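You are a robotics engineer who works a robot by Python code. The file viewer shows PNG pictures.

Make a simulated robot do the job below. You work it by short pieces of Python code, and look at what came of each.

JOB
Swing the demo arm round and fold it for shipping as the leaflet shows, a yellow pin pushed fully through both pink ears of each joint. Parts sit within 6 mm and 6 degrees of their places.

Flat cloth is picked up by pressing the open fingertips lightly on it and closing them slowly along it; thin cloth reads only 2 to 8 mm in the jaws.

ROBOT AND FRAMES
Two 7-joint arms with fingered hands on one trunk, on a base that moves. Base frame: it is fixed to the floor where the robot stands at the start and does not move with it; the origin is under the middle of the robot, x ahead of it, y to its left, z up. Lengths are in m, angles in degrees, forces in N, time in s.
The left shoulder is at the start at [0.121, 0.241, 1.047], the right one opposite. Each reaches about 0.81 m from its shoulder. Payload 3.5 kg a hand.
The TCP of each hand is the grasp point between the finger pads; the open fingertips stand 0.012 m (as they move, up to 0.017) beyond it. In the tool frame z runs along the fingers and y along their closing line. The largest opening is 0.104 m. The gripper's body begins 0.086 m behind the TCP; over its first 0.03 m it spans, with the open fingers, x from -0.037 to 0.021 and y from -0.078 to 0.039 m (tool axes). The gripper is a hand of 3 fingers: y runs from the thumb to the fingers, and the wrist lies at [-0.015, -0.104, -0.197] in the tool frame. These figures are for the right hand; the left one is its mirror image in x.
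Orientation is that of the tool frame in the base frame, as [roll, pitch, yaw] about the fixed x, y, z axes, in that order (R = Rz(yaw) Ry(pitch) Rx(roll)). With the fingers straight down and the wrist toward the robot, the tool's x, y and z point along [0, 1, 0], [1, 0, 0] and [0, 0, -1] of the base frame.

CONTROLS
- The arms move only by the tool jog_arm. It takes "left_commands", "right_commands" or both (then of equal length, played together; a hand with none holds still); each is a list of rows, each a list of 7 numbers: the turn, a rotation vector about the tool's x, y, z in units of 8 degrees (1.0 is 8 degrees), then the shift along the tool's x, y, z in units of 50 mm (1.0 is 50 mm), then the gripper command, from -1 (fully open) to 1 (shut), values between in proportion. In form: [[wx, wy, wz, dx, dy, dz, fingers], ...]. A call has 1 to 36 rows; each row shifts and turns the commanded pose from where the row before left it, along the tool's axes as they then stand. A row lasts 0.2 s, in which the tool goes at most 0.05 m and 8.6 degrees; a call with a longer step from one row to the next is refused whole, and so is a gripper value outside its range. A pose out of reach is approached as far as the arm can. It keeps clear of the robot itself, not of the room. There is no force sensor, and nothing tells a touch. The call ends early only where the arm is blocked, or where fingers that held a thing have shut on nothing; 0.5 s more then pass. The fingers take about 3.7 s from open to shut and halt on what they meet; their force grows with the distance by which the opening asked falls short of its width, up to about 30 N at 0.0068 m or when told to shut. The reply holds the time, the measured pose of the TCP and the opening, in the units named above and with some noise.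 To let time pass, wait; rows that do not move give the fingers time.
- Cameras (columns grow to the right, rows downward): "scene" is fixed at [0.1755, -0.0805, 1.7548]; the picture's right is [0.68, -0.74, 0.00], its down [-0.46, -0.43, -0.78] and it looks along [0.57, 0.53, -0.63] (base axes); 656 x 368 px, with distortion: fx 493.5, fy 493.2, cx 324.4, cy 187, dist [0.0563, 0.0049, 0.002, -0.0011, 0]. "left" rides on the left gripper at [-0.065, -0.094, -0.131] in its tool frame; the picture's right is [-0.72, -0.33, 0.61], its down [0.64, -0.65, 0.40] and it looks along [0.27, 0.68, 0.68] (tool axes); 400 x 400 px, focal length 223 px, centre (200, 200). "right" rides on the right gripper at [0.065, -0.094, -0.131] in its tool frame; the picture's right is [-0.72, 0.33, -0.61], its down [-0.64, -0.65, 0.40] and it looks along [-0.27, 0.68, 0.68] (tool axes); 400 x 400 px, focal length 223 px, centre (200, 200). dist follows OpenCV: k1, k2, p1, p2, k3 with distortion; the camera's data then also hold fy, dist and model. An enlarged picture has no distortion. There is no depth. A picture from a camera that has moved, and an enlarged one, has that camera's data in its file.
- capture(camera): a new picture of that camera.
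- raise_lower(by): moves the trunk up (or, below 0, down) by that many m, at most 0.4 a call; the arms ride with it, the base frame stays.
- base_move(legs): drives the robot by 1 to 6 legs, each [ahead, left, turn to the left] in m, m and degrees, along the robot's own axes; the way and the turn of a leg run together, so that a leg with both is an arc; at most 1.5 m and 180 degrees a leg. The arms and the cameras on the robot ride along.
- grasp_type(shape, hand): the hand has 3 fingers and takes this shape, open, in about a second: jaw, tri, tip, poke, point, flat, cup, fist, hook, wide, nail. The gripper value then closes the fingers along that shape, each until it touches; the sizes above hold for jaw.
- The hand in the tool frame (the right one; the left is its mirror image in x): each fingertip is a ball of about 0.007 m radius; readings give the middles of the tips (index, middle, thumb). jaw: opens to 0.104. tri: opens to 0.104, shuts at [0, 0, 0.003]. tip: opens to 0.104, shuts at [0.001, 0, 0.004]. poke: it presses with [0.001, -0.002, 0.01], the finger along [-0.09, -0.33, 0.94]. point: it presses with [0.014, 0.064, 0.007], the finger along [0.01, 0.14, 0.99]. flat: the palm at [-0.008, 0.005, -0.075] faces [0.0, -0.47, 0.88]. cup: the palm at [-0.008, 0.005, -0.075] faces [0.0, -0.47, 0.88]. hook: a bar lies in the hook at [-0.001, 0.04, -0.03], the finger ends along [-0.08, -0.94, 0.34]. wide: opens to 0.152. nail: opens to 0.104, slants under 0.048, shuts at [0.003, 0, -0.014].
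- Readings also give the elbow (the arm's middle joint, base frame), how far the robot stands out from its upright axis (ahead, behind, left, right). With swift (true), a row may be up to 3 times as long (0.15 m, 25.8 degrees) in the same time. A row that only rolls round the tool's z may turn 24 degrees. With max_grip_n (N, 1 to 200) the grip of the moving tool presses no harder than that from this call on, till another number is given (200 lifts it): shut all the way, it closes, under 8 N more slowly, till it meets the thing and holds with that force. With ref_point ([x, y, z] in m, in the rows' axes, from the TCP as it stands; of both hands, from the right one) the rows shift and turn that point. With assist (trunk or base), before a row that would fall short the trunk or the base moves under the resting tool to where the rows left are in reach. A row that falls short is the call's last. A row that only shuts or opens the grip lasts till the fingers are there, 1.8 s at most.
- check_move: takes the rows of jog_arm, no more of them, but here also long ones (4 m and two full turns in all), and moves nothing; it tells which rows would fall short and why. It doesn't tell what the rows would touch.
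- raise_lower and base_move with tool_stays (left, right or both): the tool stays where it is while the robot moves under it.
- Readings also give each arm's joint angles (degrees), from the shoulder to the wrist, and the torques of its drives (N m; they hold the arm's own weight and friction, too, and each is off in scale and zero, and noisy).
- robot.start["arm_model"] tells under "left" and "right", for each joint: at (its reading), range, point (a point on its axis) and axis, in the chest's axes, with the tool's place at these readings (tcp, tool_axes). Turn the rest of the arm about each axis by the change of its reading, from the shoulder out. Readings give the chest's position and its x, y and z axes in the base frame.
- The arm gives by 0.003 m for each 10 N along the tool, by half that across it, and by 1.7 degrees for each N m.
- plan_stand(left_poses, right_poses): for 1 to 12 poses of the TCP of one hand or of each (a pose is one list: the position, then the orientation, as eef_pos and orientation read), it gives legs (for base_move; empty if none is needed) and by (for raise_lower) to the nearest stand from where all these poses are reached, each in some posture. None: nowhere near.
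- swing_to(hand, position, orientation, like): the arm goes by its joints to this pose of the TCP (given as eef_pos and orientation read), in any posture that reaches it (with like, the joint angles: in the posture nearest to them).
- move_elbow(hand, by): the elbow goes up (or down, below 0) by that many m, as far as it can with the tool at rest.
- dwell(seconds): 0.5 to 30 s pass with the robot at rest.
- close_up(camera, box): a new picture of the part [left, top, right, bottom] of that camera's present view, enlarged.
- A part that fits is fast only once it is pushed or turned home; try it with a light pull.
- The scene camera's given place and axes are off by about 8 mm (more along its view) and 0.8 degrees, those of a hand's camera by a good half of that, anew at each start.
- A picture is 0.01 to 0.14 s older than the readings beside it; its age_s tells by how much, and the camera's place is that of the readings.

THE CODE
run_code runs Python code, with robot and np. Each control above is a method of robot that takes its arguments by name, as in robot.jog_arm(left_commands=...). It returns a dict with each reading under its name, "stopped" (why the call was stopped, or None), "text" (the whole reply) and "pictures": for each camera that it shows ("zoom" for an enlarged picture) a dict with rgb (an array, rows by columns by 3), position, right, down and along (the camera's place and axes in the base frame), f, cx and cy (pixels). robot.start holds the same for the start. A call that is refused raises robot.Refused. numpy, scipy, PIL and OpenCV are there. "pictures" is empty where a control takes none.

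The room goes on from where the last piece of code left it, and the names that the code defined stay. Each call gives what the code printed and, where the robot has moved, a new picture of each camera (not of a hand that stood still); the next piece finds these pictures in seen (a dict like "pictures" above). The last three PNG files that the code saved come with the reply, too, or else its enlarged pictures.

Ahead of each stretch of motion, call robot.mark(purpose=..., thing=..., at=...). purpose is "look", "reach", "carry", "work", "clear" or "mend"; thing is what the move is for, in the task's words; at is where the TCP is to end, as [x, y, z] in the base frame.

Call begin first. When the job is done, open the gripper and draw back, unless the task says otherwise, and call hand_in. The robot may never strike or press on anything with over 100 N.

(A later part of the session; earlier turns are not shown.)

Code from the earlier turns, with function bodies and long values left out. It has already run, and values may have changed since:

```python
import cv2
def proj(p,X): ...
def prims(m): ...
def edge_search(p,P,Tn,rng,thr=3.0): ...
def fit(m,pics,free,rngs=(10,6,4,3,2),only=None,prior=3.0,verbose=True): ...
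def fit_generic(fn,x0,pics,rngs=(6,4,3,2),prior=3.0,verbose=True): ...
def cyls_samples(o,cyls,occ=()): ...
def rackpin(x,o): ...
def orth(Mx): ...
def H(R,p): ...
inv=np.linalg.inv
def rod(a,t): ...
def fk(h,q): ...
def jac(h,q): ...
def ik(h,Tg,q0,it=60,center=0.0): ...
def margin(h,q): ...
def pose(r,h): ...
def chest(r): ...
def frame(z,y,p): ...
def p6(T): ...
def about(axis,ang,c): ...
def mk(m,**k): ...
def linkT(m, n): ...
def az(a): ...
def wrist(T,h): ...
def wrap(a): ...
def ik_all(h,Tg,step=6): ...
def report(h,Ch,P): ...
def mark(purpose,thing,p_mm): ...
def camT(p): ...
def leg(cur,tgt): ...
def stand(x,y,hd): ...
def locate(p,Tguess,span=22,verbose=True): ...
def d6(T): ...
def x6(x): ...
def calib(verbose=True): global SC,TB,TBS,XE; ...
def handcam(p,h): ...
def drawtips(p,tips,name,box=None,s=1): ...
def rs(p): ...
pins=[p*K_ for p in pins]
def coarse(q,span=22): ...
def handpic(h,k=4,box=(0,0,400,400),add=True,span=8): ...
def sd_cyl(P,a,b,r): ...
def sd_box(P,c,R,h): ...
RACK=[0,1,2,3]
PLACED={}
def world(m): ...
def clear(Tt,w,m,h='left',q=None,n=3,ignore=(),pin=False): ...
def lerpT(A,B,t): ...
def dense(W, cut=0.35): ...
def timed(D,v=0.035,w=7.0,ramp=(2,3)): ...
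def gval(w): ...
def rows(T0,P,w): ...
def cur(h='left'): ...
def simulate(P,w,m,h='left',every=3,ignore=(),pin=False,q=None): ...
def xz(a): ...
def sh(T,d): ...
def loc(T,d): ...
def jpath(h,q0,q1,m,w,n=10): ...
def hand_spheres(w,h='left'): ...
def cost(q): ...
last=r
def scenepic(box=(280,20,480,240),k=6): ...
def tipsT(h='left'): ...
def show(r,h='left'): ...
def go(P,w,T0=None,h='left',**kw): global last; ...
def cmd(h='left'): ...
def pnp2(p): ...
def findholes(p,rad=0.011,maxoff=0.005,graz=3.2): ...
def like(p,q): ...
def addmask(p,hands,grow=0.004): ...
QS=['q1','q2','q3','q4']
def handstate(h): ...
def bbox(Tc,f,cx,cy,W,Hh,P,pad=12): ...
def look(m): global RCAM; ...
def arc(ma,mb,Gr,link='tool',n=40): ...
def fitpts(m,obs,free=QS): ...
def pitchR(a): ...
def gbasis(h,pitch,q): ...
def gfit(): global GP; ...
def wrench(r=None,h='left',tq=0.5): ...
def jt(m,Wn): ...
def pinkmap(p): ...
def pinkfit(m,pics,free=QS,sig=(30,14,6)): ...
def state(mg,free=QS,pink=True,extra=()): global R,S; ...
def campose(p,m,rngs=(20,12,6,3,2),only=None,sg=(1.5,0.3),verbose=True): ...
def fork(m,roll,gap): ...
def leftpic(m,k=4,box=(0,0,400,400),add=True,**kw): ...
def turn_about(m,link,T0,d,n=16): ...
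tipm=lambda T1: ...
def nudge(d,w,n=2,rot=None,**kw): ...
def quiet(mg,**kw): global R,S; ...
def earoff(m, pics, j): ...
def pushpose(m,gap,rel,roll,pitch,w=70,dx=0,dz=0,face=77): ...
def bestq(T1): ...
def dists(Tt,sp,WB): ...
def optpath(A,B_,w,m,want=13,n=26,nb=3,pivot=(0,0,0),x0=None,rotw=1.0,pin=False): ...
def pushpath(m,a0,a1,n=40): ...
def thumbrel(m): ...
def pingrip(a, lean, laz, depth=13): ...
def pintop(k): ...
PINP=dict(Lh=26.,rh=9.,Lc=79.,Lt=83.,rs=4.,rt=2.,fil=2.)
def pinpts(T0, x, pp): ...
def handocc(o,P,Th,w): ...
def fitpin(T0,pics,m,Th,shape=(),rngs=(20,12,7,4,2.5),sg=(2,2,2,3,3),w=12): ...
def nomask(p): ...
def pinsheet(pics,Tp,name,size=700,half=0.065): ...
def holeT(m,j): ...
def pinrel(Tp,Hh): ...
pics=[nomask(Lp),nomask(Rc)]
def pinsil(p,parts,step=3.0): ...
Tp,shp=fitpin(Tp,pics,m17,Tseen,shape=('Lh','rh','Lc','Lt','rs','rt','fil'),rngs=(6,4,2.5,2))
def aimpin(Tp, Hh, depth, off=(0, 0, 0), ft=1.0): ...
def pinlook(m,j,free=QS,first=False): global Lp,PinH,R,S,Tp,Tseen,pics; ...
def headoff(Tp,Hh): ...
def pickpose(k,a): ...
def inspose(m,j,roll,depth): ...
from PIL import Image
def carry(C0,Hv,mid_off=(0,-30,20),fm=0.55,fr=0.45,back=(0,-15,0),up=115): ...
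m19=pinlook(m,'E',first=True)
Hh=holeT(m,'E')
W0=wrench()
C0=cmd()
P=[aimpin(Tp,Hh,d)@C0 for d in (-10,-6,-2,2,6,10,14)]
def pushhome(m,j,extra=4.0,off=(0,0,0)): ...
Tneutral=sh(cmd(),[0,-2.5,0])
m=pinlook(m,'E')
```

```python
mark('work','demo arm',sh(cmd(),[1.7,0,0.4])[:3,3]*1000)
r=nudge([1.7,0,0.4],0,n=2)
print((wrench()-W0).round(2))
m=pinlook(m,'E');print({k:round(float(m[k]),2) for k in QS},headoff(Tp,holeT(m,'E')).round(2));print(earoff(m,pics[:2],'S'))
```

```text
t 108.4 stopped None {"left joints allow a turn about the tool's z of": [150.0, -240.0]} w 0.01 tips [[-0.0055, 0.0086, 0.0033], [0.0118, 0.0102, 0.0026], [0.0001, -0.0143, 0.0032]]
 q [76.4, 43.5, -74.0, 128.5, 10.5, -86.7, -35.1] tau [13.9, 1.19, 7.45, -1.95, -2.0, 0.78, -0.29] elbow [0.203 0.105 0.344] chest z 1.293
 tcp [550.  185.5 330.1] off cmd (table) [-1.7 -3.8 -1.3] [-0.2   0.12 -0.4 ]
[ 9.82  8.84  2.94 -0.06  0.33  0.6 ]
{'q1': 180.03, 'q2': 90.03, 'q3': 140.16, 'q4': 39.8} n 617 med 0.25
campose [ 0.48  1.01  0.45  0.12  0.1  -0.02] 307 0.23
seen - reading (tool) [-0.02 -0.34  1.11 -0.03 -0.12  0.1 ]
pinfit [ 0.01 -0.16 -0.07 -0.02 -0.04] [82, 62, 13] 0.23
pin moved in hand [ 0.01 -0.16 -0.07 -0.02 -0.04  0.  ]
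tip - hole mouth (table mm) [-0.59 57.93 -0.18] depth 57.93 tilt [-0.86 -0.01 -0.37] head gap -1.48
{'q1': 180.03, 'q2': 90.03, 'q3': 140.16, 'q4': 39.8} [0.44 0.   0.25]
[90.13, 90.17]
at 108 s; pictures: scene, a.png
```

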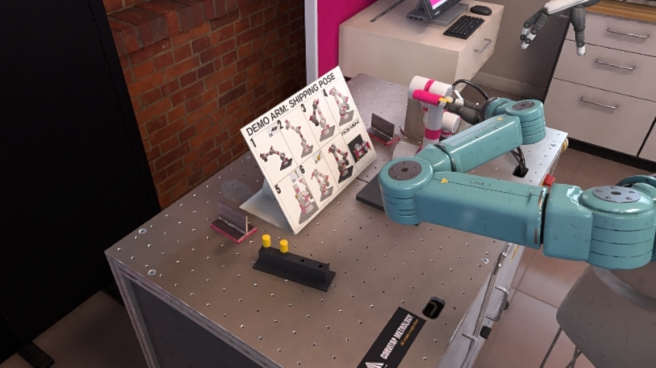

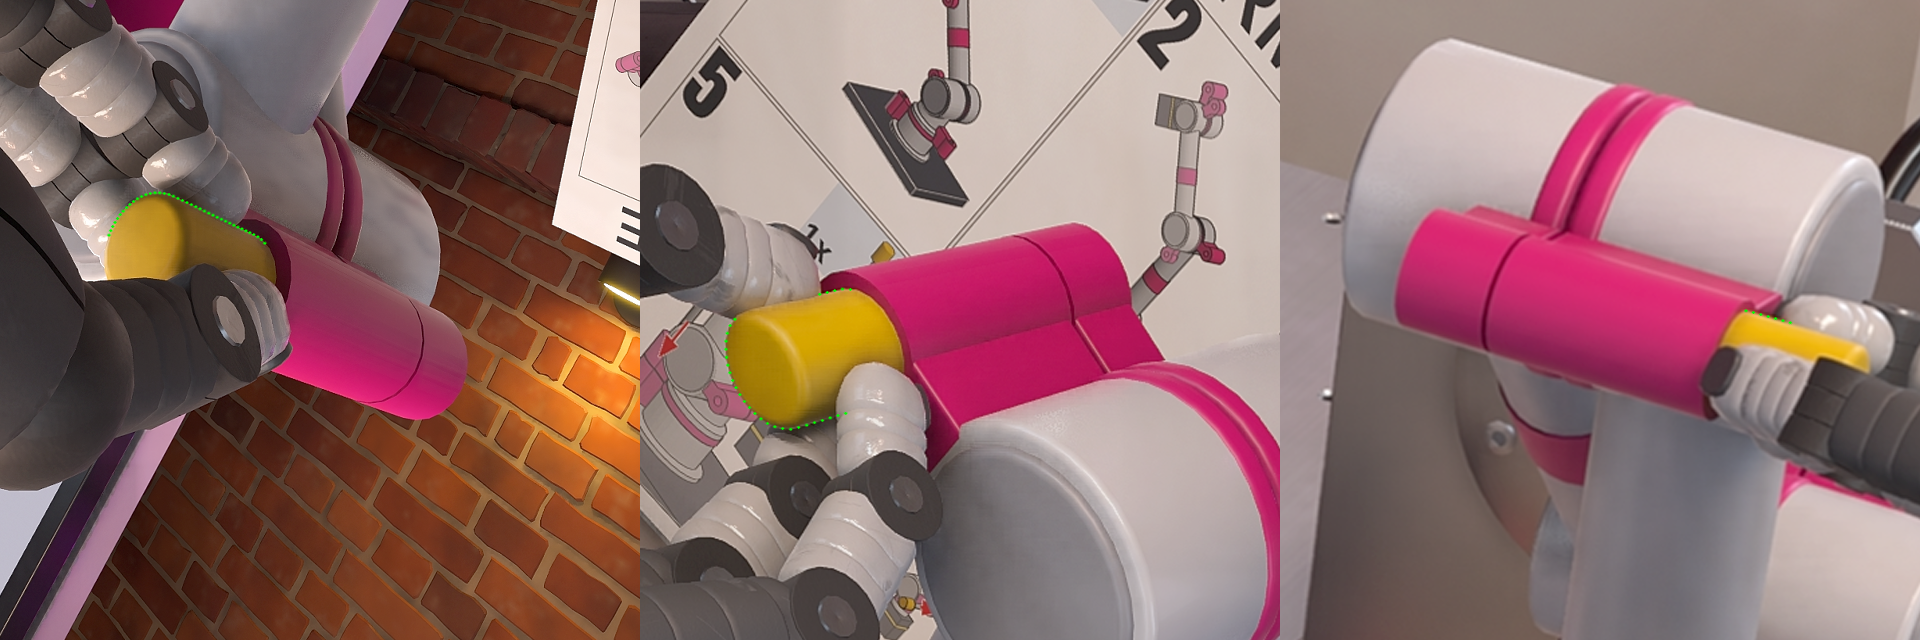

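```python
Tneutral=sh(Tneutral,[0.7,0.3,-0.4]);C0=cmd();Tpull=sh(Tneutral,[0,-3,0])
mark('work','yellow pin',Tpull[:3,3]*1000)
r=go([lerpT(C0,Tneutral,0.6),Tneutral,lerpT(Tneutral,Tpull,0.6),Tpull],0,C0)
print((wrench()-W0).round(2))
m=pinlook(m,'E');print({k:round(float(m[k]),2) for k in QS},headoff(Tp,holeT(m,'E')).round(2))
```

```text
t 109.6 stopped None {"left joints allow a turn about the tool's z of": [150.0, -240.0]} w 0.0099 tips [[-0.0077, 0.0092, 0.0028], [0.0102, 0.0119, 0.0041], [0.0004, -0.013, 0.0016]]
 q [76.6, 44.1, -74.6, 129.9, 10.3, -87.3, -34.5] tau [10.87, 2.01, 5.11, 0.97, -0.5, -0.25, 0.1] elbow [0.202 0.103 0.349] chest z 1.2933
 tcp [547.2 183.5 330.6] off cmd (table) [-0.   2.   0.5] [-0.1   0.12 -0.52]
[-2.59 -1.78 -1.08 -0.03  0.01  0.  ]
{'q1': 180.01, 'q2': 90.18, 'q3': 140.17, 'q4': 39.72} n 617 med 0.25
campose [ 0.15 -0.11  0.48  0.08  0.08  0.  ] 318 0.24
seen - reading (tool) [-0.36  0.47  0.46 -0.01 -0.08  0.08]
pinfit [ 0.41  1.45  0.6  -0.59  0.77] [85, 84, 37] 0.26
pin moved in hand [ 0.41  1.45  0.6  -0.59  0.77  0.  ]
tip - hole mouth (table mm) [-0.51 55.93 -0.05] depth 55.93 tilt [ 0.14 -0.    0.18] head gap 0.53
{'q1': 180.01, 'q2': 90.18, 'q3': 140.17, 'q4': 39.72} [-0.66 -0.   -0.25]
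at 110 s; pictures: scene, left, a.png
```

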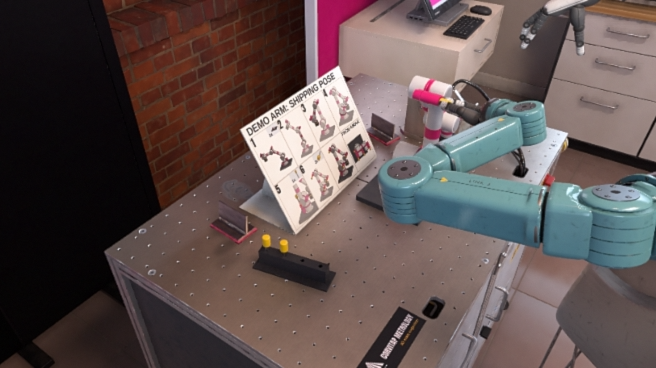

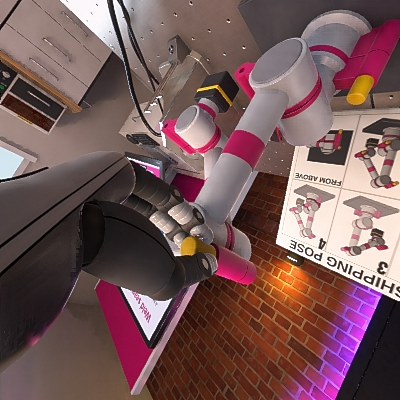

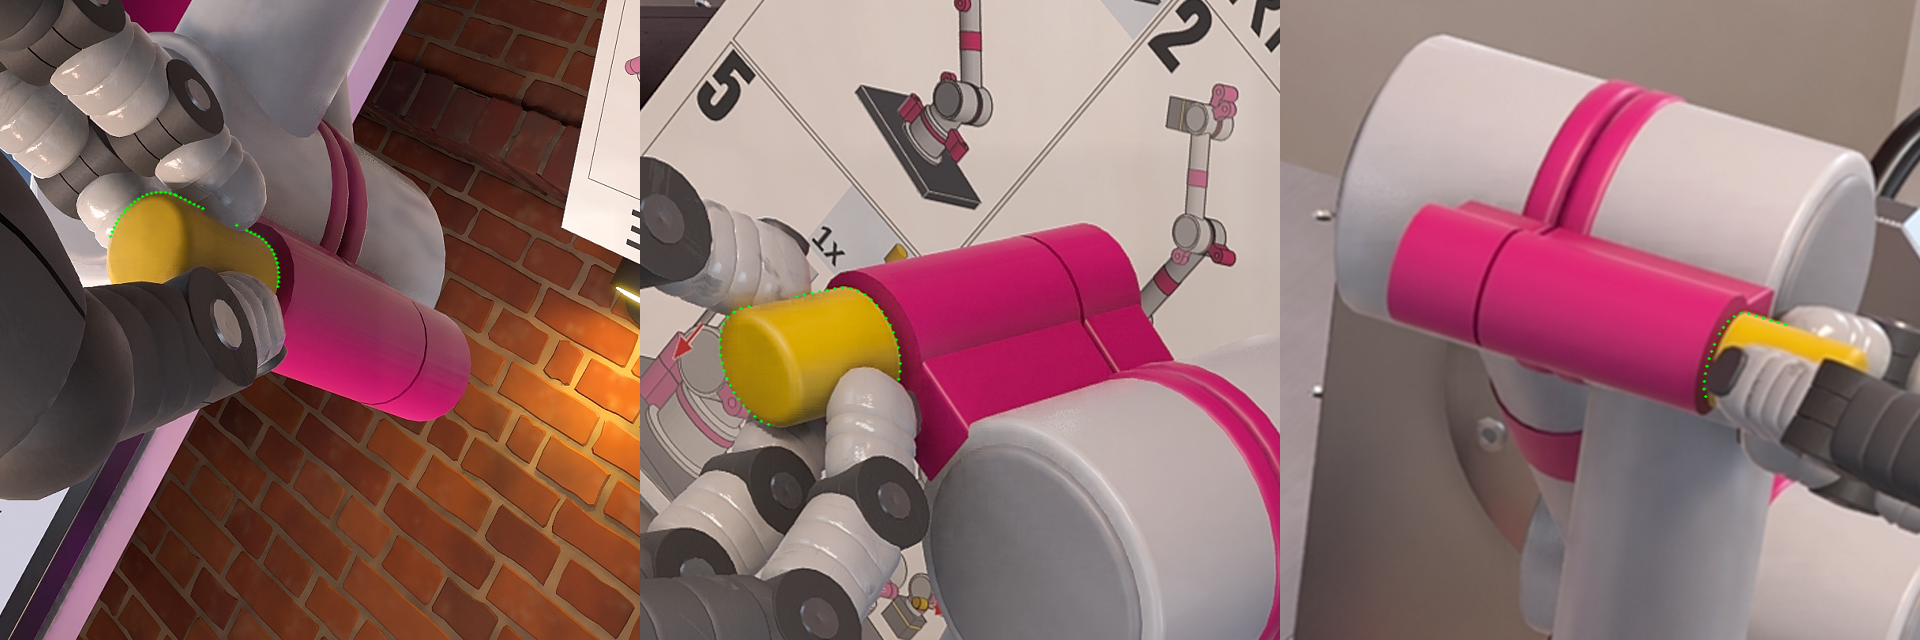

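```python
def wr(q,tau): 
    r_=dict(last);r_['left_joint angles']=q;r_['left_joint torques']=tau;return wrench(r_)
a=wr([53.6, 40.4, -50.9, 87.1, 35.3, -64.2, 52.1],[13.2, 3.24, 5.79, 2.95, -0.25, 0.59, 0.05])
b=wr([55.7, 44.5, -48.3, 93.2, 39.3, -69.4, 50.5],[13.13, 2.76, 5.8, 2.0, -0.24, 0.42, -0.02])
print(a.round(2),b.round(2),(a-b).round(2))
C=prims(m)[0]
for k in ('eE0','eE1','eS0','eS1','eW0','eW1','eB0','eB1','hE0','hE1'): print(k,(C[k][0]*1000).round(1),(C[k][1]*1000).round(1),C[k][2])
print(PINP)
pics_pull=pics;Tp_pull=Tp.copy()
def sheet(pics,c,name,size=640,half=0.03,g=0.7):
    ims=[]
    for p in pics:
        uv=proj(p,c);hw=p['f']*half/((c-p['position'])@p['along']);s=size/(2*hw)
        A=np.array([[s,0,size/2-s*uv[0]],[0,s,size/2-s*uv[1]]]);im=cv2.warpAffine(p['rgb'],A,(size,size),flags=cv2.INTER_CUBIC)
        ims.append((255*(im/255.)**g).astype(np.uint8))
    Image.fromarray(np.hstack(ims)).save(name)
sheet(pics,holeT(m,'E')[:3,3],'a.png',half=0.022)
sheet([pics[0],pics[1]],holeT(m,'B')[:3,3]-[0,0,0.02],'b.png',half=0.06,size=800)
```

```text
[-1.08  0.02  1.62 -0.48 -0.14 -0.36] [ 2.24  2.75  1.42 -1.03  0.62 -0.34] [-3.32 -2.73  0.2   0.55 -0.77 -0.02]
eE0 [550.4 243.7 333.2] [550.4 199.7 333.2] 0.0115
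eE1 [550.4 262.7 333.4] [550.4 244.7 333.4] 0.0115
eS0 [643.  262.7 124.9] [643.  244.7 124.9] 0.0115
eS1 [643.  243.7 124.8] [643.1 199.7 124.8] 0.0115
eW0 [750.6 262.8 205.9] [750.6 244.8 205.9] 0.0115
eW1 [750.6 243.8 206.2] [750.6 199.8 206.2] 0.0115
eB0 [536.  274.7  17.4] [536.  274.7  59.9] 0.0115
eB1 [536.  274.7  60.9] [536.  274.7  90.9] 0.0115
hE0 [596.7 243.7 324.9] [596.7 199.7 324.9] 0.028
hE1 [596.7 287.2 324.9] [596.7 244.7 324.9] 0.028
{'Lh': np.float64(25.397921270308093), 'rh': np.float64(8.974724245202806), 'Lc': np.float64(77.02384633282885), 'Lt': np.float64(81.85277671709679), 'rs': np.float64(3.975195990709665), 'rt': np.float64(1.85412873617766), 'fil': np.float64(1.998783939420268)}
at 110 s; pictures: a.png, b.png
```

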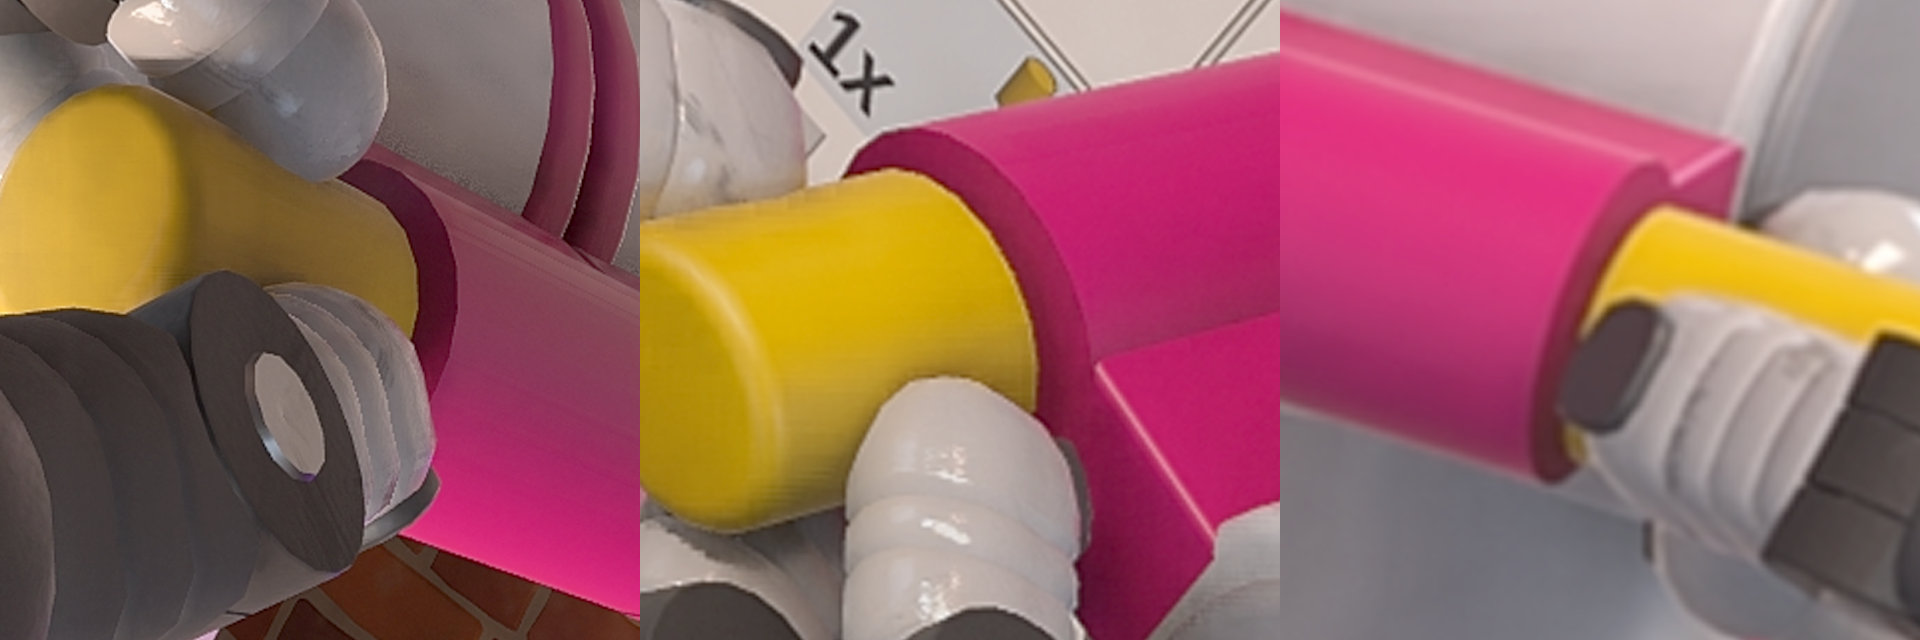

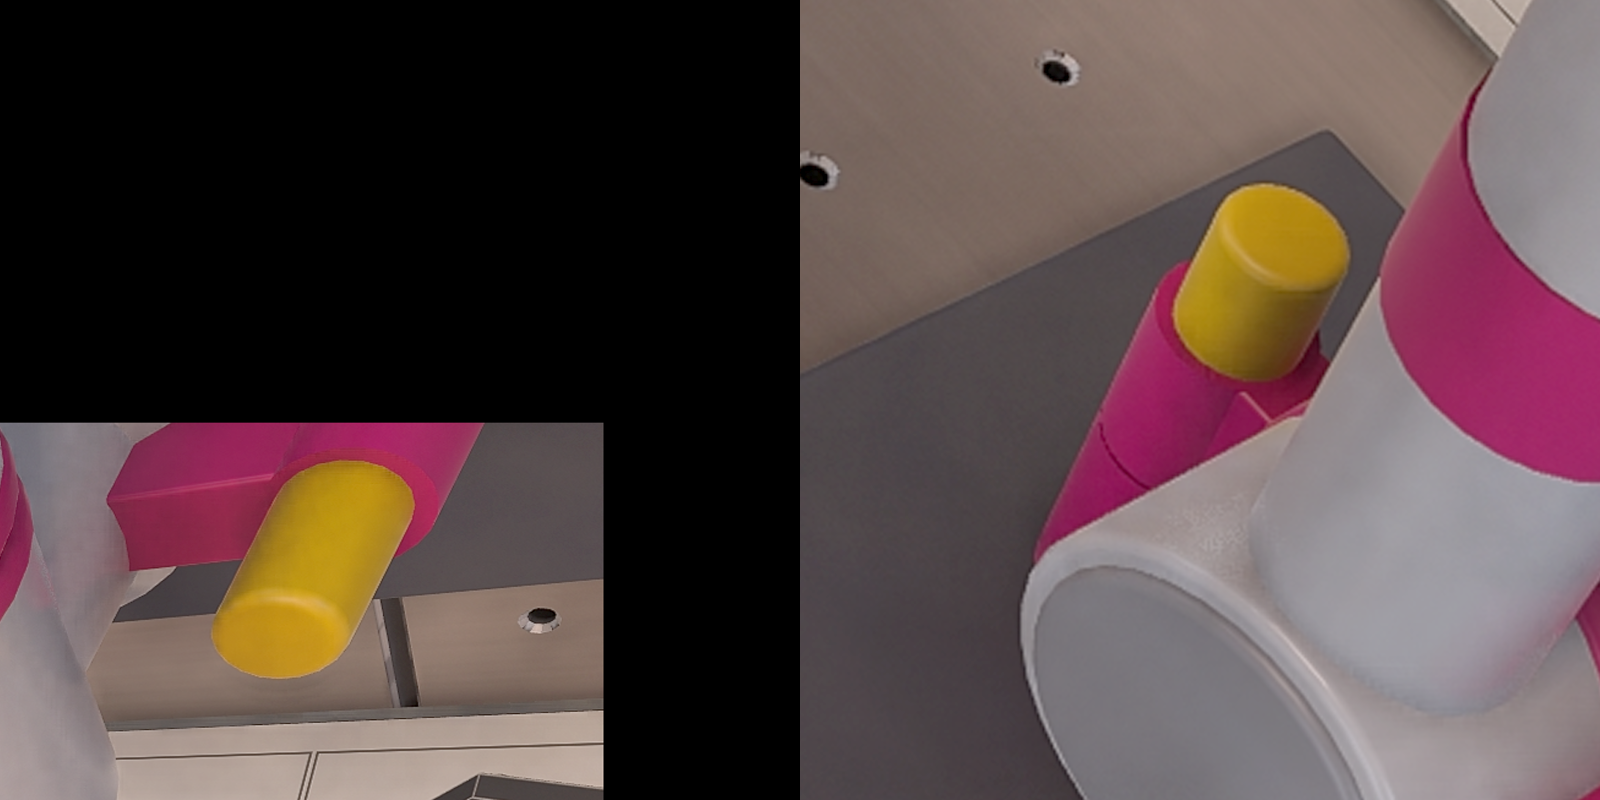

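```python
def placed(m,j):
    Hh=holeT(m,j);return (Hh[:3,3]-Hh[:3,2]*0.024,Hh[:3,3].copy(),0.009)
PLACED['pinE']=placed(m,'E')
C0=cmd();Tpress=sh(C0,[0.8,8.5,0.3]);Trel=sh(C0,[0.8,3.6,0.3])
PK=sh(pickpose(2,45),[0,0,0.8]);PKc=sh(PK,[0,-1,0])
def fetch(Trel,PKc,back=(0,-45,0),mid_off=(0,-35,10),fr=0.6,fm=0.45):
    B1=sh(Trel,back);U=sh(PKc,[0,0,75])
    Md=H(lerpT(B1,U,fr)[:3,:3],lerpT(B1,U,fm)[:3,3])
    return timed(dense([Trel,B1,sh(Md,mid_off),U,PKc],[(0.42,0.3),0.5,(0.3,0.55)]),v=0.04,w=7.5,ramp=(3,4))
P=fetch(Trel,PKc);print(len(P))
wl=np.r_[[26]*2,np.linspace(26,36,4),[36]*(len(P)-6)]
print(clear(sh(Trel,[0,2,0]),26,m))
q=simulate(P,wl,m,every=1)
print(robot.check_move(left_commands=rows(C0,[Trel]+P,np.r_[26,wl]))['text'])
```

```text
22
[(0.0, 'hE0', 'middletip'), (2.5, 'weE0', 'middletip'), (4.9, 'pinE', 'middletip')]
0 [548. 175. 330.] [ 77  43 -75 131  10 -90 -34] e0.0 el [0.21 0.11 0.35] [(4.9, 'pinE', 'middletip'), (11.7, 'hE0', 'middletip')]
1 [548. 156. 330.] [ 77  41 -75 133   9 -94 -33] e0.0 el [0.22 0.1  0.35] [(13.1, 'pinE', 'middletip'), (31.0, 'hE0', 'middletip')]
2 [535. 150. 325.] [ 75  41 -74 135  10 -97 -29] e0.0 el [0.22 0.1  0.34] [(14.4, 'pinE', 'middletip'), (37.3, 'hE0', 'middletip')]
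3 [517. 154. 317.] [ 73  43 -70 137  12 -98 -24] e0.0 el [0.2  0.1  0.34] [(11.0, 'pinE', 'middletip'), (33.3, 'eE0', 'middletip')]
4 [499. 161. 310.] [ 71  46 -67 137  16 -98 -19] e0.0 el [0.19 0.1  0.33] [(16.9, 'pinE', 'middle2'), (31.8, 'eE0', 'middletip')]
5 [481. 168. 302.] [ 70  49 -64 138  19 -97 -14] e0.0 el [0.17 0.1  0.33] [(23.0, 'pinE', 'middle2'), (36.4, 'eE0', 'middle2')]
6 [463. 176. 295.] [ 68  53 -60 138  23 -96  -9] e0.0 el [0.15 0.09 0.34] [(29.2, 'pinE', 'middle1'), (42.2, 'eE0', 'middle2')]
7 [445. 184. 287.] [ 66  57 -56 138  27 -93  -4] e0.0 el [0.13 0.09 0.34] [(43.6, 'pinE', 'middle1'), (48.5, 'eE0', 'middle1')]
8 [425. 194. 278.] [ 63  62 -53 137  32 -89   0] e0.0 el [0.1  0.08 0.34] [(61.6, 'pinE', 'middle1'), (63.5, 'eE0', 'middle1')]
9 [404. 205. 269.] [ 60  68 -50 135  37 -83   4] e0.0 el [0.07 0.07 0.35] [(82.6, 'eE0', 'middle1'), (82.7, 'pinE', 'middle1')]
10 [382. 218. 258.] [ 57  74 -47 132  42 -76   7] e0.0 el [0.05 0.06 0.36] [(105.2, 'eE0', 'middle1'), (106.1, 'pinE', 'palm')]
11 [357. 234. 246.] [ 54  80 -46 129  48 -68   9] e0.0 el [0.03 0.04 0.38] [(129.4, 'eE0', 'palm'), (131.8, 'pinE', 'palm')]
12 [331. 253. 233.] [ 51  85 -46 123  54 -59   9] e0.0 el [0.01 0.03 0.39] [(158.5, 'eE0', 'palm'), (160.2, 'eE1', 'palm')]
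13 [303. 274. 218.] [ 49  89 -47 116  63 -51   6] e0.0 el [-0.    0.02  0.41] [(173.6, 'rack', 'thumbtip'), (184.2, 'pin2', 'thumbtip')]
14 [275. 296. 204.] [ 47  90 -48 108  73 -45   0] e0.0 el [-0.01  0.01  0.41] [(149.8, 'pin2', 'thumbtip'), (151.7, 'rack', 'thumbtip')]
15 [247. 318. 189.] [ 47  90 -49  98  84 -42  -9] e0.0 el [-0.01  0.01  0.41] [(117.0, 'pin2', 'thumbtip'), (133.2, 'rack', 'thumbtip')]
16 [219. 340. 173.] [ 46  88 -49  86  96 -43 -20] e0.0 el [-0.    0.02  0.4 ] [(86.6, 'pin2', 'thumbtip'), (104.7, 'pin3', 'middletip')]
17 [195. 360. 151.] [ 46  83 -49  74 105 -46 -30] e0.0 el [0.01 0.03 0.38] [(57.0, 'pin2', 'thumbtip'), (66.4, 'pin3', 'middletip')]
18 [181. 370. 125.] [ 45  79 -49  64 109 -47 -36] e0.0 el [0.02 0.04 0.37] [(31.4, 'pin2', 'middletip'), (34.9, 'pin3', 'middletip')]
19 [180. 372. 102.] [ 44  77 -49  61 111 -45 -39] e0.0 el [0.03 0.04 0.36] [(13.0, 'pin2', 'middletip'), (17.3, 'pin3', 'middletip')]
20 [180. 372.  86.] [ 42  76 -49  60 112 -44 -41] e0.0 el [0.03 0.04 0.35] [(9.0, 'pin2', 'indextip'), (13.2, 'pin3', 'middletip')]
21 [180. 372.  79.] [ 41  75 -48  59 112 -44 -42] e0.0 el [0.03 0.04 0.34] [(8.6, 'pin2', 'index2'), (12.4, 'pin3', 'middle2')]
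every row is in reach
left fingertips at the last pose, as now bent (base frame): [[0.711, 0.528, 0.956], [0.699, 0.541, 0.954], [0.691, 0.515, 0.956]]
at 110 s; pictures: scene
```

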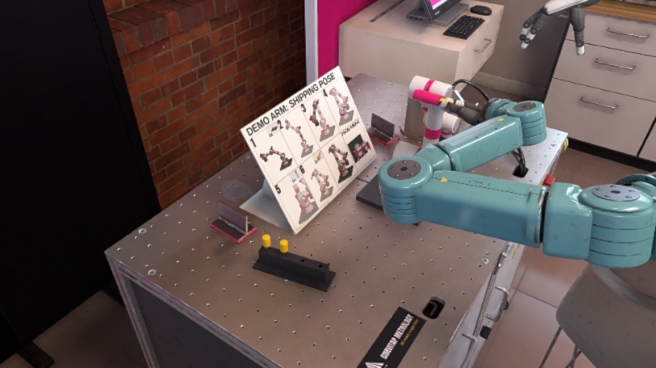

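```python
Trel=sh(C0,[0.8,3.0,0.3])
mark('work','yellow pin',Tpress[:3,3]*1000)
r=go([Trel,lerpT(Trel,Tpress,0.6),Tpress],0,C0)
print((wrench()-W0).round(2))
m=pinlook(m,'E');print({k:round(float(m[k]),2) for k in QS},headoff(Tp,holeT(m,'E')).round(2))
sheet(pics,holeT(m,'E')[:3,3],'a.png',half=0.022)
P=fetch(Trel,PKc,back=(0,-62,0),mid_off=(0,-30,10));print(len(P))
wl=np.r_[[26]*2,np.linspace(26,36,4),[36]*(len(P)-6)]
q=simulate(P[:9],wl[:9],m,every=1)
print(robot.check_move(left_commands=rows(cmd(),[Trel]+P,np.r_[26,wl]))['text'])
```

```text
t 110.5 stopped None {"left joints allow a turn about the tool's z of": [150.0, -240.0]} w 0.01 tips [[-0.0077, 0.0083, 0.003], [0.0102, 0.0119, 0.0041], [0.0004, -0.013, 0.0016]]
 q [76.6, 44.4, -74.5, 129.0, 10.6, -85.9, -34.7] tau [11.61, 3.68, 6.88, -2.63, -1.62, -0.23, -0.16] elbow [0.2   0.105 0.349] chest z 1.2932
 tcp [546.9 186.5 329.7] off cmd (table) [-1.2 -3.6 -0.7] [-0.15  0.12 -0.81]
[ 3.29 10.12 -0.17  0.07  0.07  0.11]
{'q1': 180.01, 'q2': 90.17, 'q3': 140.2, 'q4': 39.83} n 610 med 0.25
campose [-1.39  0.17  1.11  0.04  0.18 -0.03] 312 0.25
seen - reading (tool) [ 0.94  1.03  0.28  0.07 -0.15  0.08]
pinfit [-0.14 -0.35 -0.69  0.22 -0.29] [66, 55, 11] 0.23
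pin moved in hand [-0.14 -0.35 -0.69  0.22 -0.29  0.  ]
tip - hole mouth (table mm) [-0.37 57.99 -0.3 ] depth 57.99 tilt [-0.01 -0.   -0.04] head gap -1.54
{'q1': 180.01, 'q2': 90.17, 'q3': 140.2, 'q4': 39.83} [-0.35 -0.   -0.25]
22
0 [548. 175. 330.] [ 77  43 -75 130  10 -89 -34] e0.0 el [0.21 0.1  0.35] [(4.9, 'pinE', 'middletip'), (12.5, 'hE0', 'middletip')]
1 [548. 155. 330.] [ 77  41 -76 133   9 -94 -33] e0.0 el [0.22 0.1  0.35] [(13.9, 'pinE', 'thumbtip'), (32.2, 'hE0', 'middletip')]
2 [539. 136. 327.] [ 76  39 -75 136   9 -99 -30] e0.0 el [0.23 0.1  0.34] [(29.4, 'pinE', 'middletip'), (51.0, 'hE0', 'middletip')]
3 [521. 138. 319.] [  74   41  -72  138   11 -101  -25] e0.0 el [0.22 0.1  0.34] [(26.0, 'pinE', 'middletip'), (49.7, 'eE0', 'middletip')]
4 [503. 145. 312.] [  72   44  -68  138   14 -101  -20] e0.0 el [0.2  0.1  0.33] [(24.5, 'pinE', 'middletip'), (44.1, 'eE0', 'middletip')]
5 [485. 154. 304.] [  70   47  -64  139   18 -100  -15] e0.0 el [0.18 0.1  0.33] [(29.5, 'pinE', 'middle2'), (44.7, 'eE0', 'middletip')]
6 [467. 163. 296.] [ 68  51 -60 139  22 -98 -10] e0.0 el [0.16 0.09 0.33] [(34.1, 'pinE', 'middle1'), (49.1, 'eE0', 'middle2')]
7 [448. 172. 288.] [ 65  55 -57 139  26 -95  -5] e0.0 el [0.13 0.09 0.33] [(43.0, 'pinE', 'middle1'), (52.4, 'eE0', 'middle1')]
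8 [429. 183. 280.] [ 63  60 -53 138  31 -91  -1] e0.0 el [0.11 0.08 0.34] [(59.9, 'pinE', 'middle1'), (63.0, 'eE0', 'middle1')]
every row is in reach
left fingertips at the last pose, as now bent (base frame): [[0.71, 0.527, 0.957], [0.699, 0.541, 0.955], [0.691, 0.515, 0.957]]
at 110 s; pictures: scene, left, a.png
```

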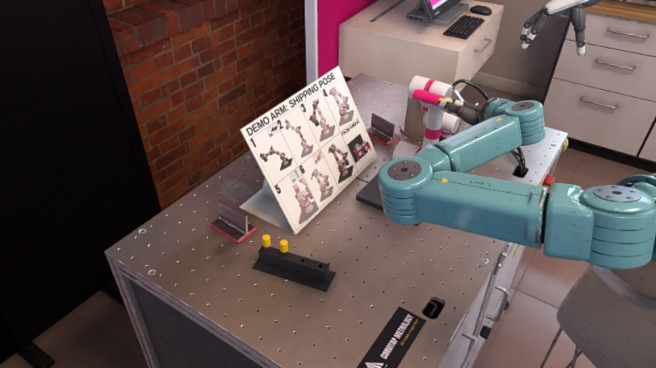

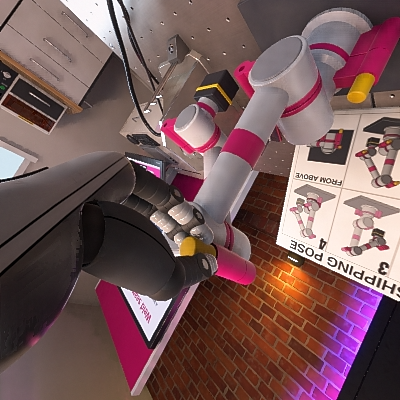

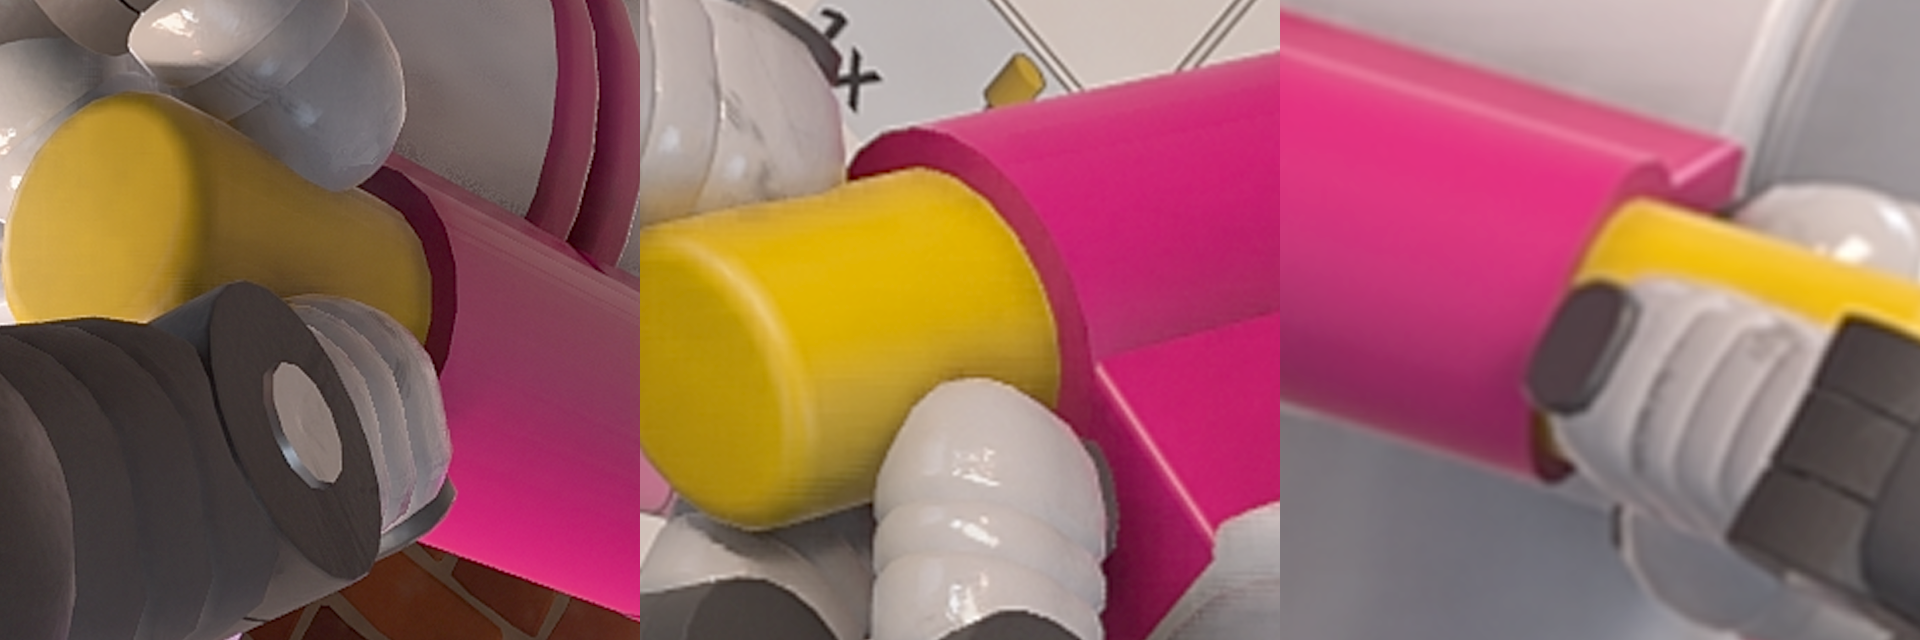

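```python
mark('clear','yellow pin',P[2][:3,3]*1000)
Trel2=sh(Trel,[-0.3,0.4,0])
r=go([Trel2,Trel2]+P[:3],[0,26]+list(wl[:3]),cmd())
if r['stopped'] is None:
    mark('reach','yellow pin',PK[:3,3]*1000)
    r=go(P[3:]+[P[-1]],np.r_[wl[3:],36],cmd())
Lp=handpic('left',k=4,span=4,add=False); Tseen=camT(Lp)@inv(XE['left'])
print('seen - wanted',((Tseen[:3,3]-PK[:3,3])*1000).round(2),d6(inv(PK)@Tseen))
Tp0=frame([0,0,-1],az(45),pintop(2));pp_=nomask(Lp)
Tf,_=fitpin(Tp0,[pp_],m,Tseen,rngs=(10,6,4,2.5),sg=(0.5,0.5,0.2,0.5,0.5),w=36)
print((Tf[:3,3]*1000).round(2),pintop(2),Tf[:3,2].round(3))
S,R=look(m);m=fit(m,[S,R],QS,rngs=(10,6,3,2),prior=3)
pinsheet([pp_],loc(Tf,[0,0,-35]),'a.png',size=640,half=0.03)
sheet([S,R],holeT(m,'E')[:3,3],'b.png',half=0.035)
```

```text
t 112.6 stopped None {"left joints allow a turn about the tool's z of": [150.0, -210.0]} w 0.027 tips [[-0.006, 0.0201, 0.0043], [0.0115, 0.0202, 0.0039], [-0.0002, -0.0212, 0.0027]]
 q [75.2, 39.0, -74.3, 136.4, 9.0, -99.5, -30.3] tau [10.37, 1.05, 5.62, 0.86, -0.77, 0.16, 0.01] elbow [0.227 0.103 0.34 ] chest z 1.2938
 tcp [538.2 136.5 326.9] off cmd (table) [-1.3  0.8  0.1] [-0.14  0.11 -0.38]
t 116.8 stopped None {"left joints allow a turn about the tool's z of": [20.0, -10.0]} w 0.0335 tips [[-0.0062, 0.0246, 0.0039], [0.0105, 0.0263, 0.0043], [0.0002, -0.0257, 0.0036]]
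 q [40.5, 73.7, -45.4, 57.8, 110.3, -45.0, -42.4] tau [7.52, 10.21, 5.31, 0.48, 0.24, 0.47, 0.06] elbow [0.034 0.046 0.339] chest z 1.2937
 tcp [179.4 374.6  80.4] off cmd (table) [-0.6  3.1  1.8] [ 0.25 -0.07 -0.1 ]
locate (6.919486999511719, 0.0, 0, 0) 28 0.16 [0.157  0.2603 0.2105]
seen - wanted [-0.56  2.35  2.05] [ 1.99  1.35 -2.06 -0.08  0.01  0.08]
pinfit [ 0.97  1.21 -0.09  1.8  -1.28] [113] 0.17
[179.04 376.36  86.89] [178.8701 374.8169  86.8   ] [-0.006 -0.038 -0.999]
{'q1': 179.97, 'q2': 90.18, 'q3': 140.19, 'q4': 39.76} n 882 med 0.25
at 117 s; pictures: scene, left, a.png, b.png
```

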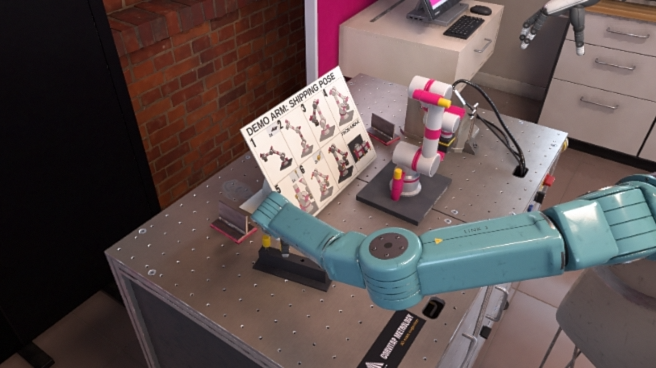

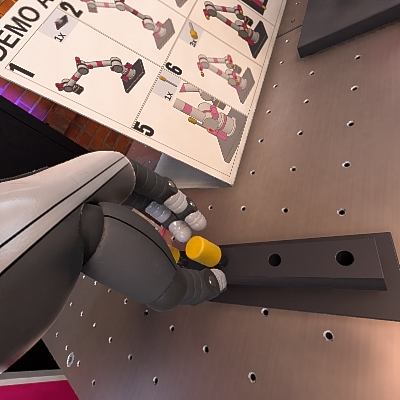

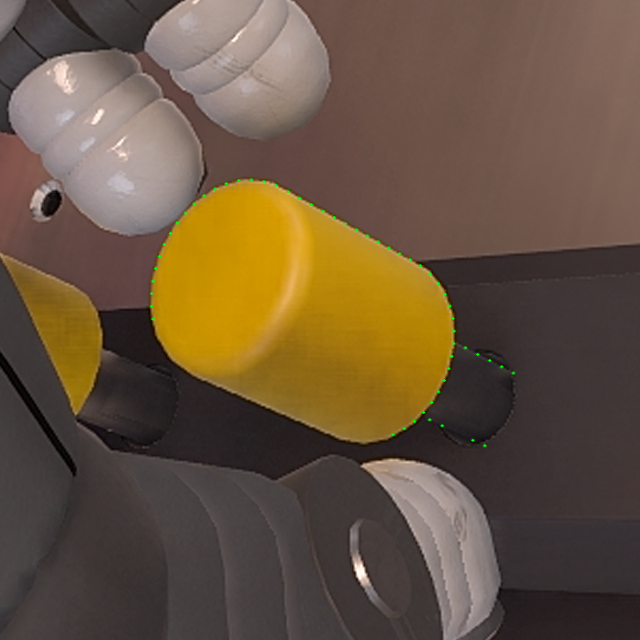

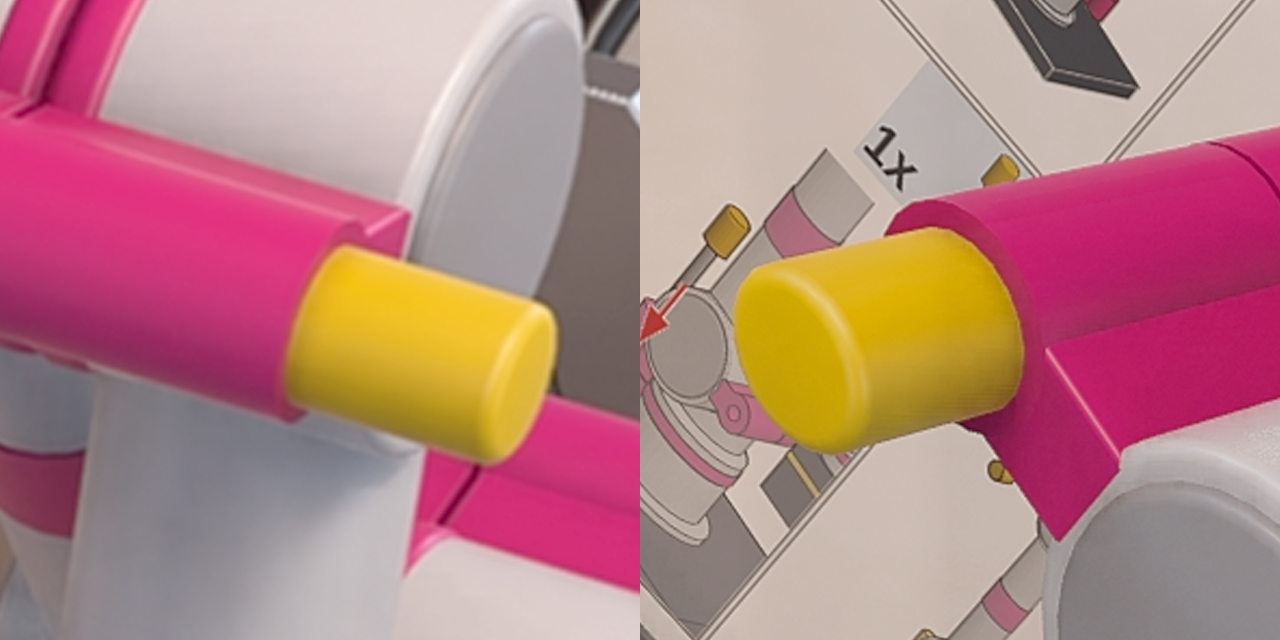

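```python
PK=sh(pickpose(2,45),[0,0.7,0.8])
mark('reach','yellow pin',PK[:3,3]*1000)
r=go([PK,PK],[30,0],Tseen,max_grip_n=20)
Lp=handpic('left',k=4,span=4,add=False); Tseen=camT(Lp)@inv(XE['left'])
print('seen - wanted',((Tseen[:3,3]-PK[:3,3])*1000).round(2),d6(inv(PK)@Tseen))
pp_=nomask(Lp)
Tf,_=fitpin(Tp0,[pp_],m,Tseen,rngs=(14,10,6,4,2.5),sg=(0.7,0.7,0.3,1,1),w=12)
print((inv(Tseen)@Tf).round(4))
pinsheet([pp_],loc(Tf,[0,0,-35]),'a.png',size=640,half=0.03);print(wrench().round(2))
RACK.remove(2);C0=cmd()
for ro in (0,-15,-30): print(ro,clear(inspose(m,'S',ro,58),26,m,n=4))
Hv=inspose(m,'S',-25,-15)
P=carry(C0,Hv,mid_off=(0,-50,15),fr=0.5,back=(0,-16,2),up=100);print(len(P))
q=simulate(P,10,m,every=1,pin=True)
P2=P+[inspose(m,'S',-25,d) for d in (10,35,60)]
print(robot.check_move(left_commands=rows(C0,P2,0))['text'])
```

```text
t 118.9 stopped None {"left joints allow a turn about the tool's z of": [20.0, -10.0]} w 0.0091 tips [[-0.0054, 0.0031, 0.0013], [0.0113, 0.0148, 0.0042], [-0.0013, -0.0087, 0.0003]]
 q [40.2, 74.1, -45.7, 58.7, 109.8, -44.6, -41.4] tau [7.57, 11.19, 5.77, 0.24, 0.28, 0.65, 0.0] elbow [0.035 0.043 0.341] chest z 1.2937
 tcp [179.7 372.2  78.8] off cmd (table) [-0.3 -1.   0.2] [-0.17  0.35 -0.12]
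locate (6.911600112915039, 0.0, 0, 0) 27 0.16 [0.1584 0.2583 0.2093]
seen - wanted [-0.16 -0.71  0.36] [-0.4  -0.6  -0.37  0.34  0.22  0.06]
pinfit [ -1.61  -7.12 -10.07   0.05  -0.33] [58] 0.46
[[ 0.9998  0.0022  0.0203  0.0002]
 [-0.0015  0.9994 -0.0349 -0.0056]
 [-0.0204  0.0349  0.9992 -0.0181]
 [ 0.      0.      0.      1.    ]]
[-2.17 -0.33 -0.53  0.44 -0.97 -0.27]
0 [(1.3, 'hS1', 'thumbtip'), (3.8, 'weS1', 'thumbtip'), (7.8, 'eS1', 'thumbtip'), (15.5, 'tU', 'thumbtip')]
-15 [(1.3, 'hS1', 'thumbtip'), (3.8, 'weS1', 'thumbtip'), (7.8, 'eS1', 'thumbtip'), (15.5, 'tU', 'thumbtip')]
-30 [(1.3, 'hS1', 'thumbtip'), (3.8, 'weS1', 'thumbtip'), (7.8, 'eS1', 'thumbtip'), (16.4, 'tU', 'thumbtip')]
23
0 [180. 373.  85.] [ 40  74 -45  59 110 -45 -41] e0.0 el [0.03 0.04 0.34] [(-15.0, 'rack', 'PIN'), (10.7, 'table', 'PIN')]
1 [180. 373.  98.] [ 41  76 -45  60 109 -46 -39] e0.0 el [0.03 0.04 0.35] [(-14.4, 'rack', 'PIN'), (16.3, 'pin3', 'middletip')]
2 [180. 373. 114.] [ 42  77 -45  62 108 -47 -37] e0.0 el [0.03 0.04 0.36] [(-5.3, 'rack', 'PIN'), (25.2, 'pin3', 'middletip')]
3 [180. 373. 131.] [ 44  78 -44  64 107 -49 -36] e0.0 el [0.02 0.04 0.36] [(11.7, 'rack', 'PIN'), (34.0, 'pin3', 'PIN')]
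4 [181. 372. 150.] [ 45  80 -44  66 106 -51 -33] e0.0 el [0.02 0.04 0.37] [(30.8, 'rack', 'PIN'), (35.4, 'pin3', 'PIN')]
5 [205. 353. 170.] [ 44  85 -45  79 100 -46 -25] e0.0 el [0.   0.03 0.39] [(52.1, 'rack', 'PIN'), (59.4, 'pin3', 'PIN')]
6 [235. 329. 175.] [ 43  88 -46  93  89 -41 -14] e0.0 el [-0.    0.02  0.4 ] [(63.6, 'rack', 'PIN'), (89.9, 'pin3', 'PIN')]
7 [265. 305. 174.] [ 42  89 -47 103  74 -40  -1] e0.0 el [-0.01  0.02  0.4 ] [(76.6, 'rack', 'PIN'), (102.0, 'table', 'PIN')]
8 [295. 281. 172.] [ 42  88 -48 112  59 -43   9] e0.0 el [-0.    0.02  0.4 ] [(93.3, 'rack', 'PIN'), (102.3, 'table', 'PIN')]
9 [326. 257. 170.] [ 42  84 -48 120  46 -50  16] e0.0 el [0.01 0.03 0.38] [(103.1, 'table', 'PIN'), (112.9, 'rack', 'PIN')]
10 [357. 234. 168.] [ 42  78 -49 126  35 -58  18] e0.0 el [0.02 0.04 0.36] [(104.2, 'table', 'PIN'), (137.5, 'rack', 'PIN')]
11 [388. 212. 165.] [ 43  71 -51 130  26 -68  17] e0.0 el [0.05 0.05 0.33] [(105.6, 'table', 'PIN'), (133.4, 'eE0', 'middle1')]
12 [419. 192. 162.] [ 44  63 -55 132  17 -76  13] e0.0 el [0.08 0.06 0.3 ] [(107.1, 'table', 'PIN'), (114.6, 'hS1', 'middle1')]
13 [449. 174. 158.] [ 45  55 -59 132   9 -82   9] e0.0 el [0.11 0.06 0.28] [(87.0, 'hS1', 'middle1'), (92.2, 'tU', 'middle1')]
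14 [479. 159. 154.] [ 47  48 -65 130   2 -86   4] e0.0 el [0.15 0.06 0.26] [(69.0, 'hS1', 'middle1'), (77.7, 'tU', 'middle1')]
15 [508. 145. 150.] [ 48  41 -70 127  -5 -88   0] e0.0 el [0.18 0.06 0.24] [(57.1, 'hS1', 'middle2'), (67.9, 'pinB', 'PIN')]
16 [536. 134. 145.] [ 49  36 -74 123 -10 -89  -4] e0.0 el [0.21 0.05 0.23] [(35.0, 'hS1', 'PIN'), (53.0, 'tU', 'PIN')]
17 [563. 124. 140.] [ 51  31 -78 118 -14 -89  -8] e0.0 el [0.23 0.05 0.23] [(8.1, 'hS1', 'PIN'), (29.7, 'tU', 'PIN')]
18 [591. 114. 135.] [ 52  26 -82 113 -18 -88 -12] e0.0 el [0.26 0.04 0.22] [(10.8, 'hS1', 'PIN'), (16.4, 'weS1', 'PIN')]
19 [612. 107. 130.] [ 53  23 -85 108 -20 -87 -15] e0.0 el [0.28 0.04 0.22] [(16.6, 'hS1', 'PIN'), (19.1, 'weS1', 'PIN')]
20 [629. 104. 127.] [ 53  20 -87 104 -22 -85 -17] e0.0 el [0.29 0.03 0.22] [(19.8, 'hS1', 'PIN'), (22.2, 'weS1', 'PIN')]
21 [640. 105. 124.] [ 54  19 -87 101 -23 -83 -18] e0.0 el [0.3  0.03 0.22] [(21.2, 'eS1', 'PIN'), (21.2, 'weS1', 'PIN')]
22 [641. 112. 123.] [ 54  19 -87 100 -23 -82 -18] e0.0 el [0.29 0.03 0.22] [(14.0, 'eS1', 'PIN'), (14.0, 'weS1', 'PIN')]
every row is in reach
left fingertips at the last pose, as now bent (base frame): [[1.182, 0.404, 0.995], [1.201, 0.41, 1.004], [1.175, 0.403, 1.002]]
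at 119 s; pictures: scene, left, a.png
```

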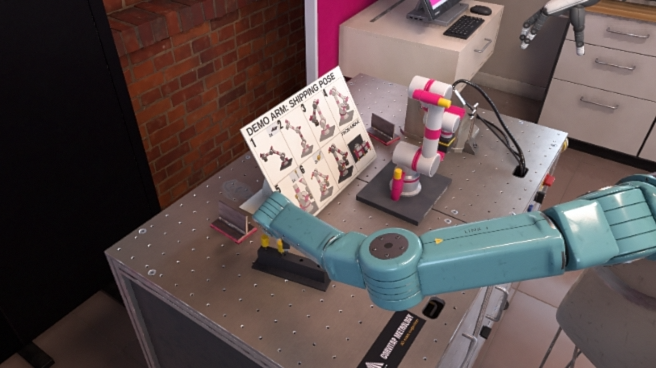

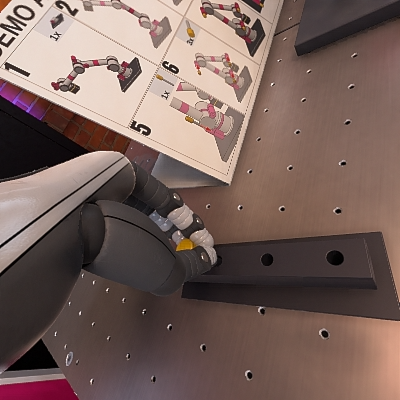

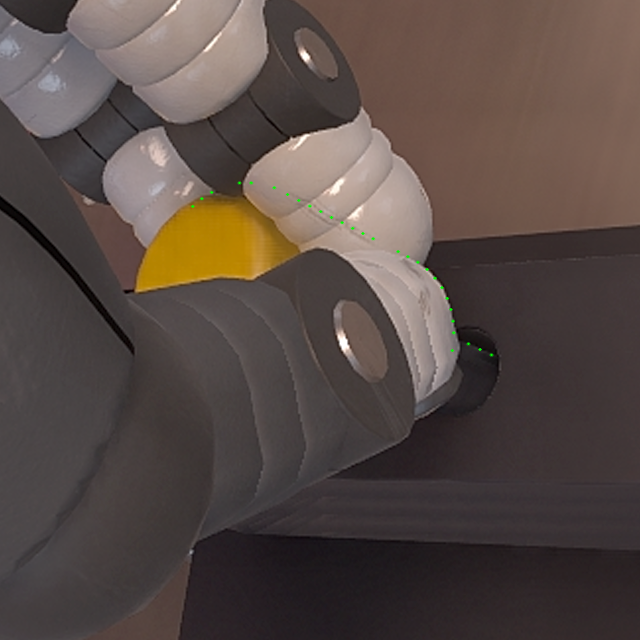

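```python
Sr=scenepic((235,205,345,300),k=6)
Image.fromarray(Sr['rgb']).resize((Sr['rgb'].shape[1]*2,Sr['rgb'].shape[0]*2),Image.BICUBIC).save('s.png')
im=Lp['rgb'].copy()
for k in range(4):
    for z in (45,86.8):
        u,v=proj(Lp,np.r_[pins[k][:2],z]/1000);cv2.circle(im,(int(u),int(v)),4,(0,255,0) if z==45 else (255,0,0),-1)
Image.fromarray((255*(im[700:1400,500:1600]/255.)**0.7).astype(np.uint8)).save('a.png')
im=Sr['rgb'].copy()
for k in range(4):
    for z in (45,86.8):
        u,v=proj(Sr,np.r_[pins[k][:2],z]/1000);cv2.circle(im,(int(u),int(v)),2,(0,255,0) if z==45 else (255,0,0),-1)
Image.fromarray((255*(im/255.)**0.7).astype(np.uint8)).resize((im.shape[1]*2,im.shape[0]*2),Image.BICUBIC).save('s.png')
print(last['left_fingertips'])
```

```text
[[-0.0054, 0.0031, 0.0013], [0.0113, 0.0148, 0.0042], [-0.0013, -0.0087, 0.0003]]
at 119 s; pictures: a.png, s.png
```

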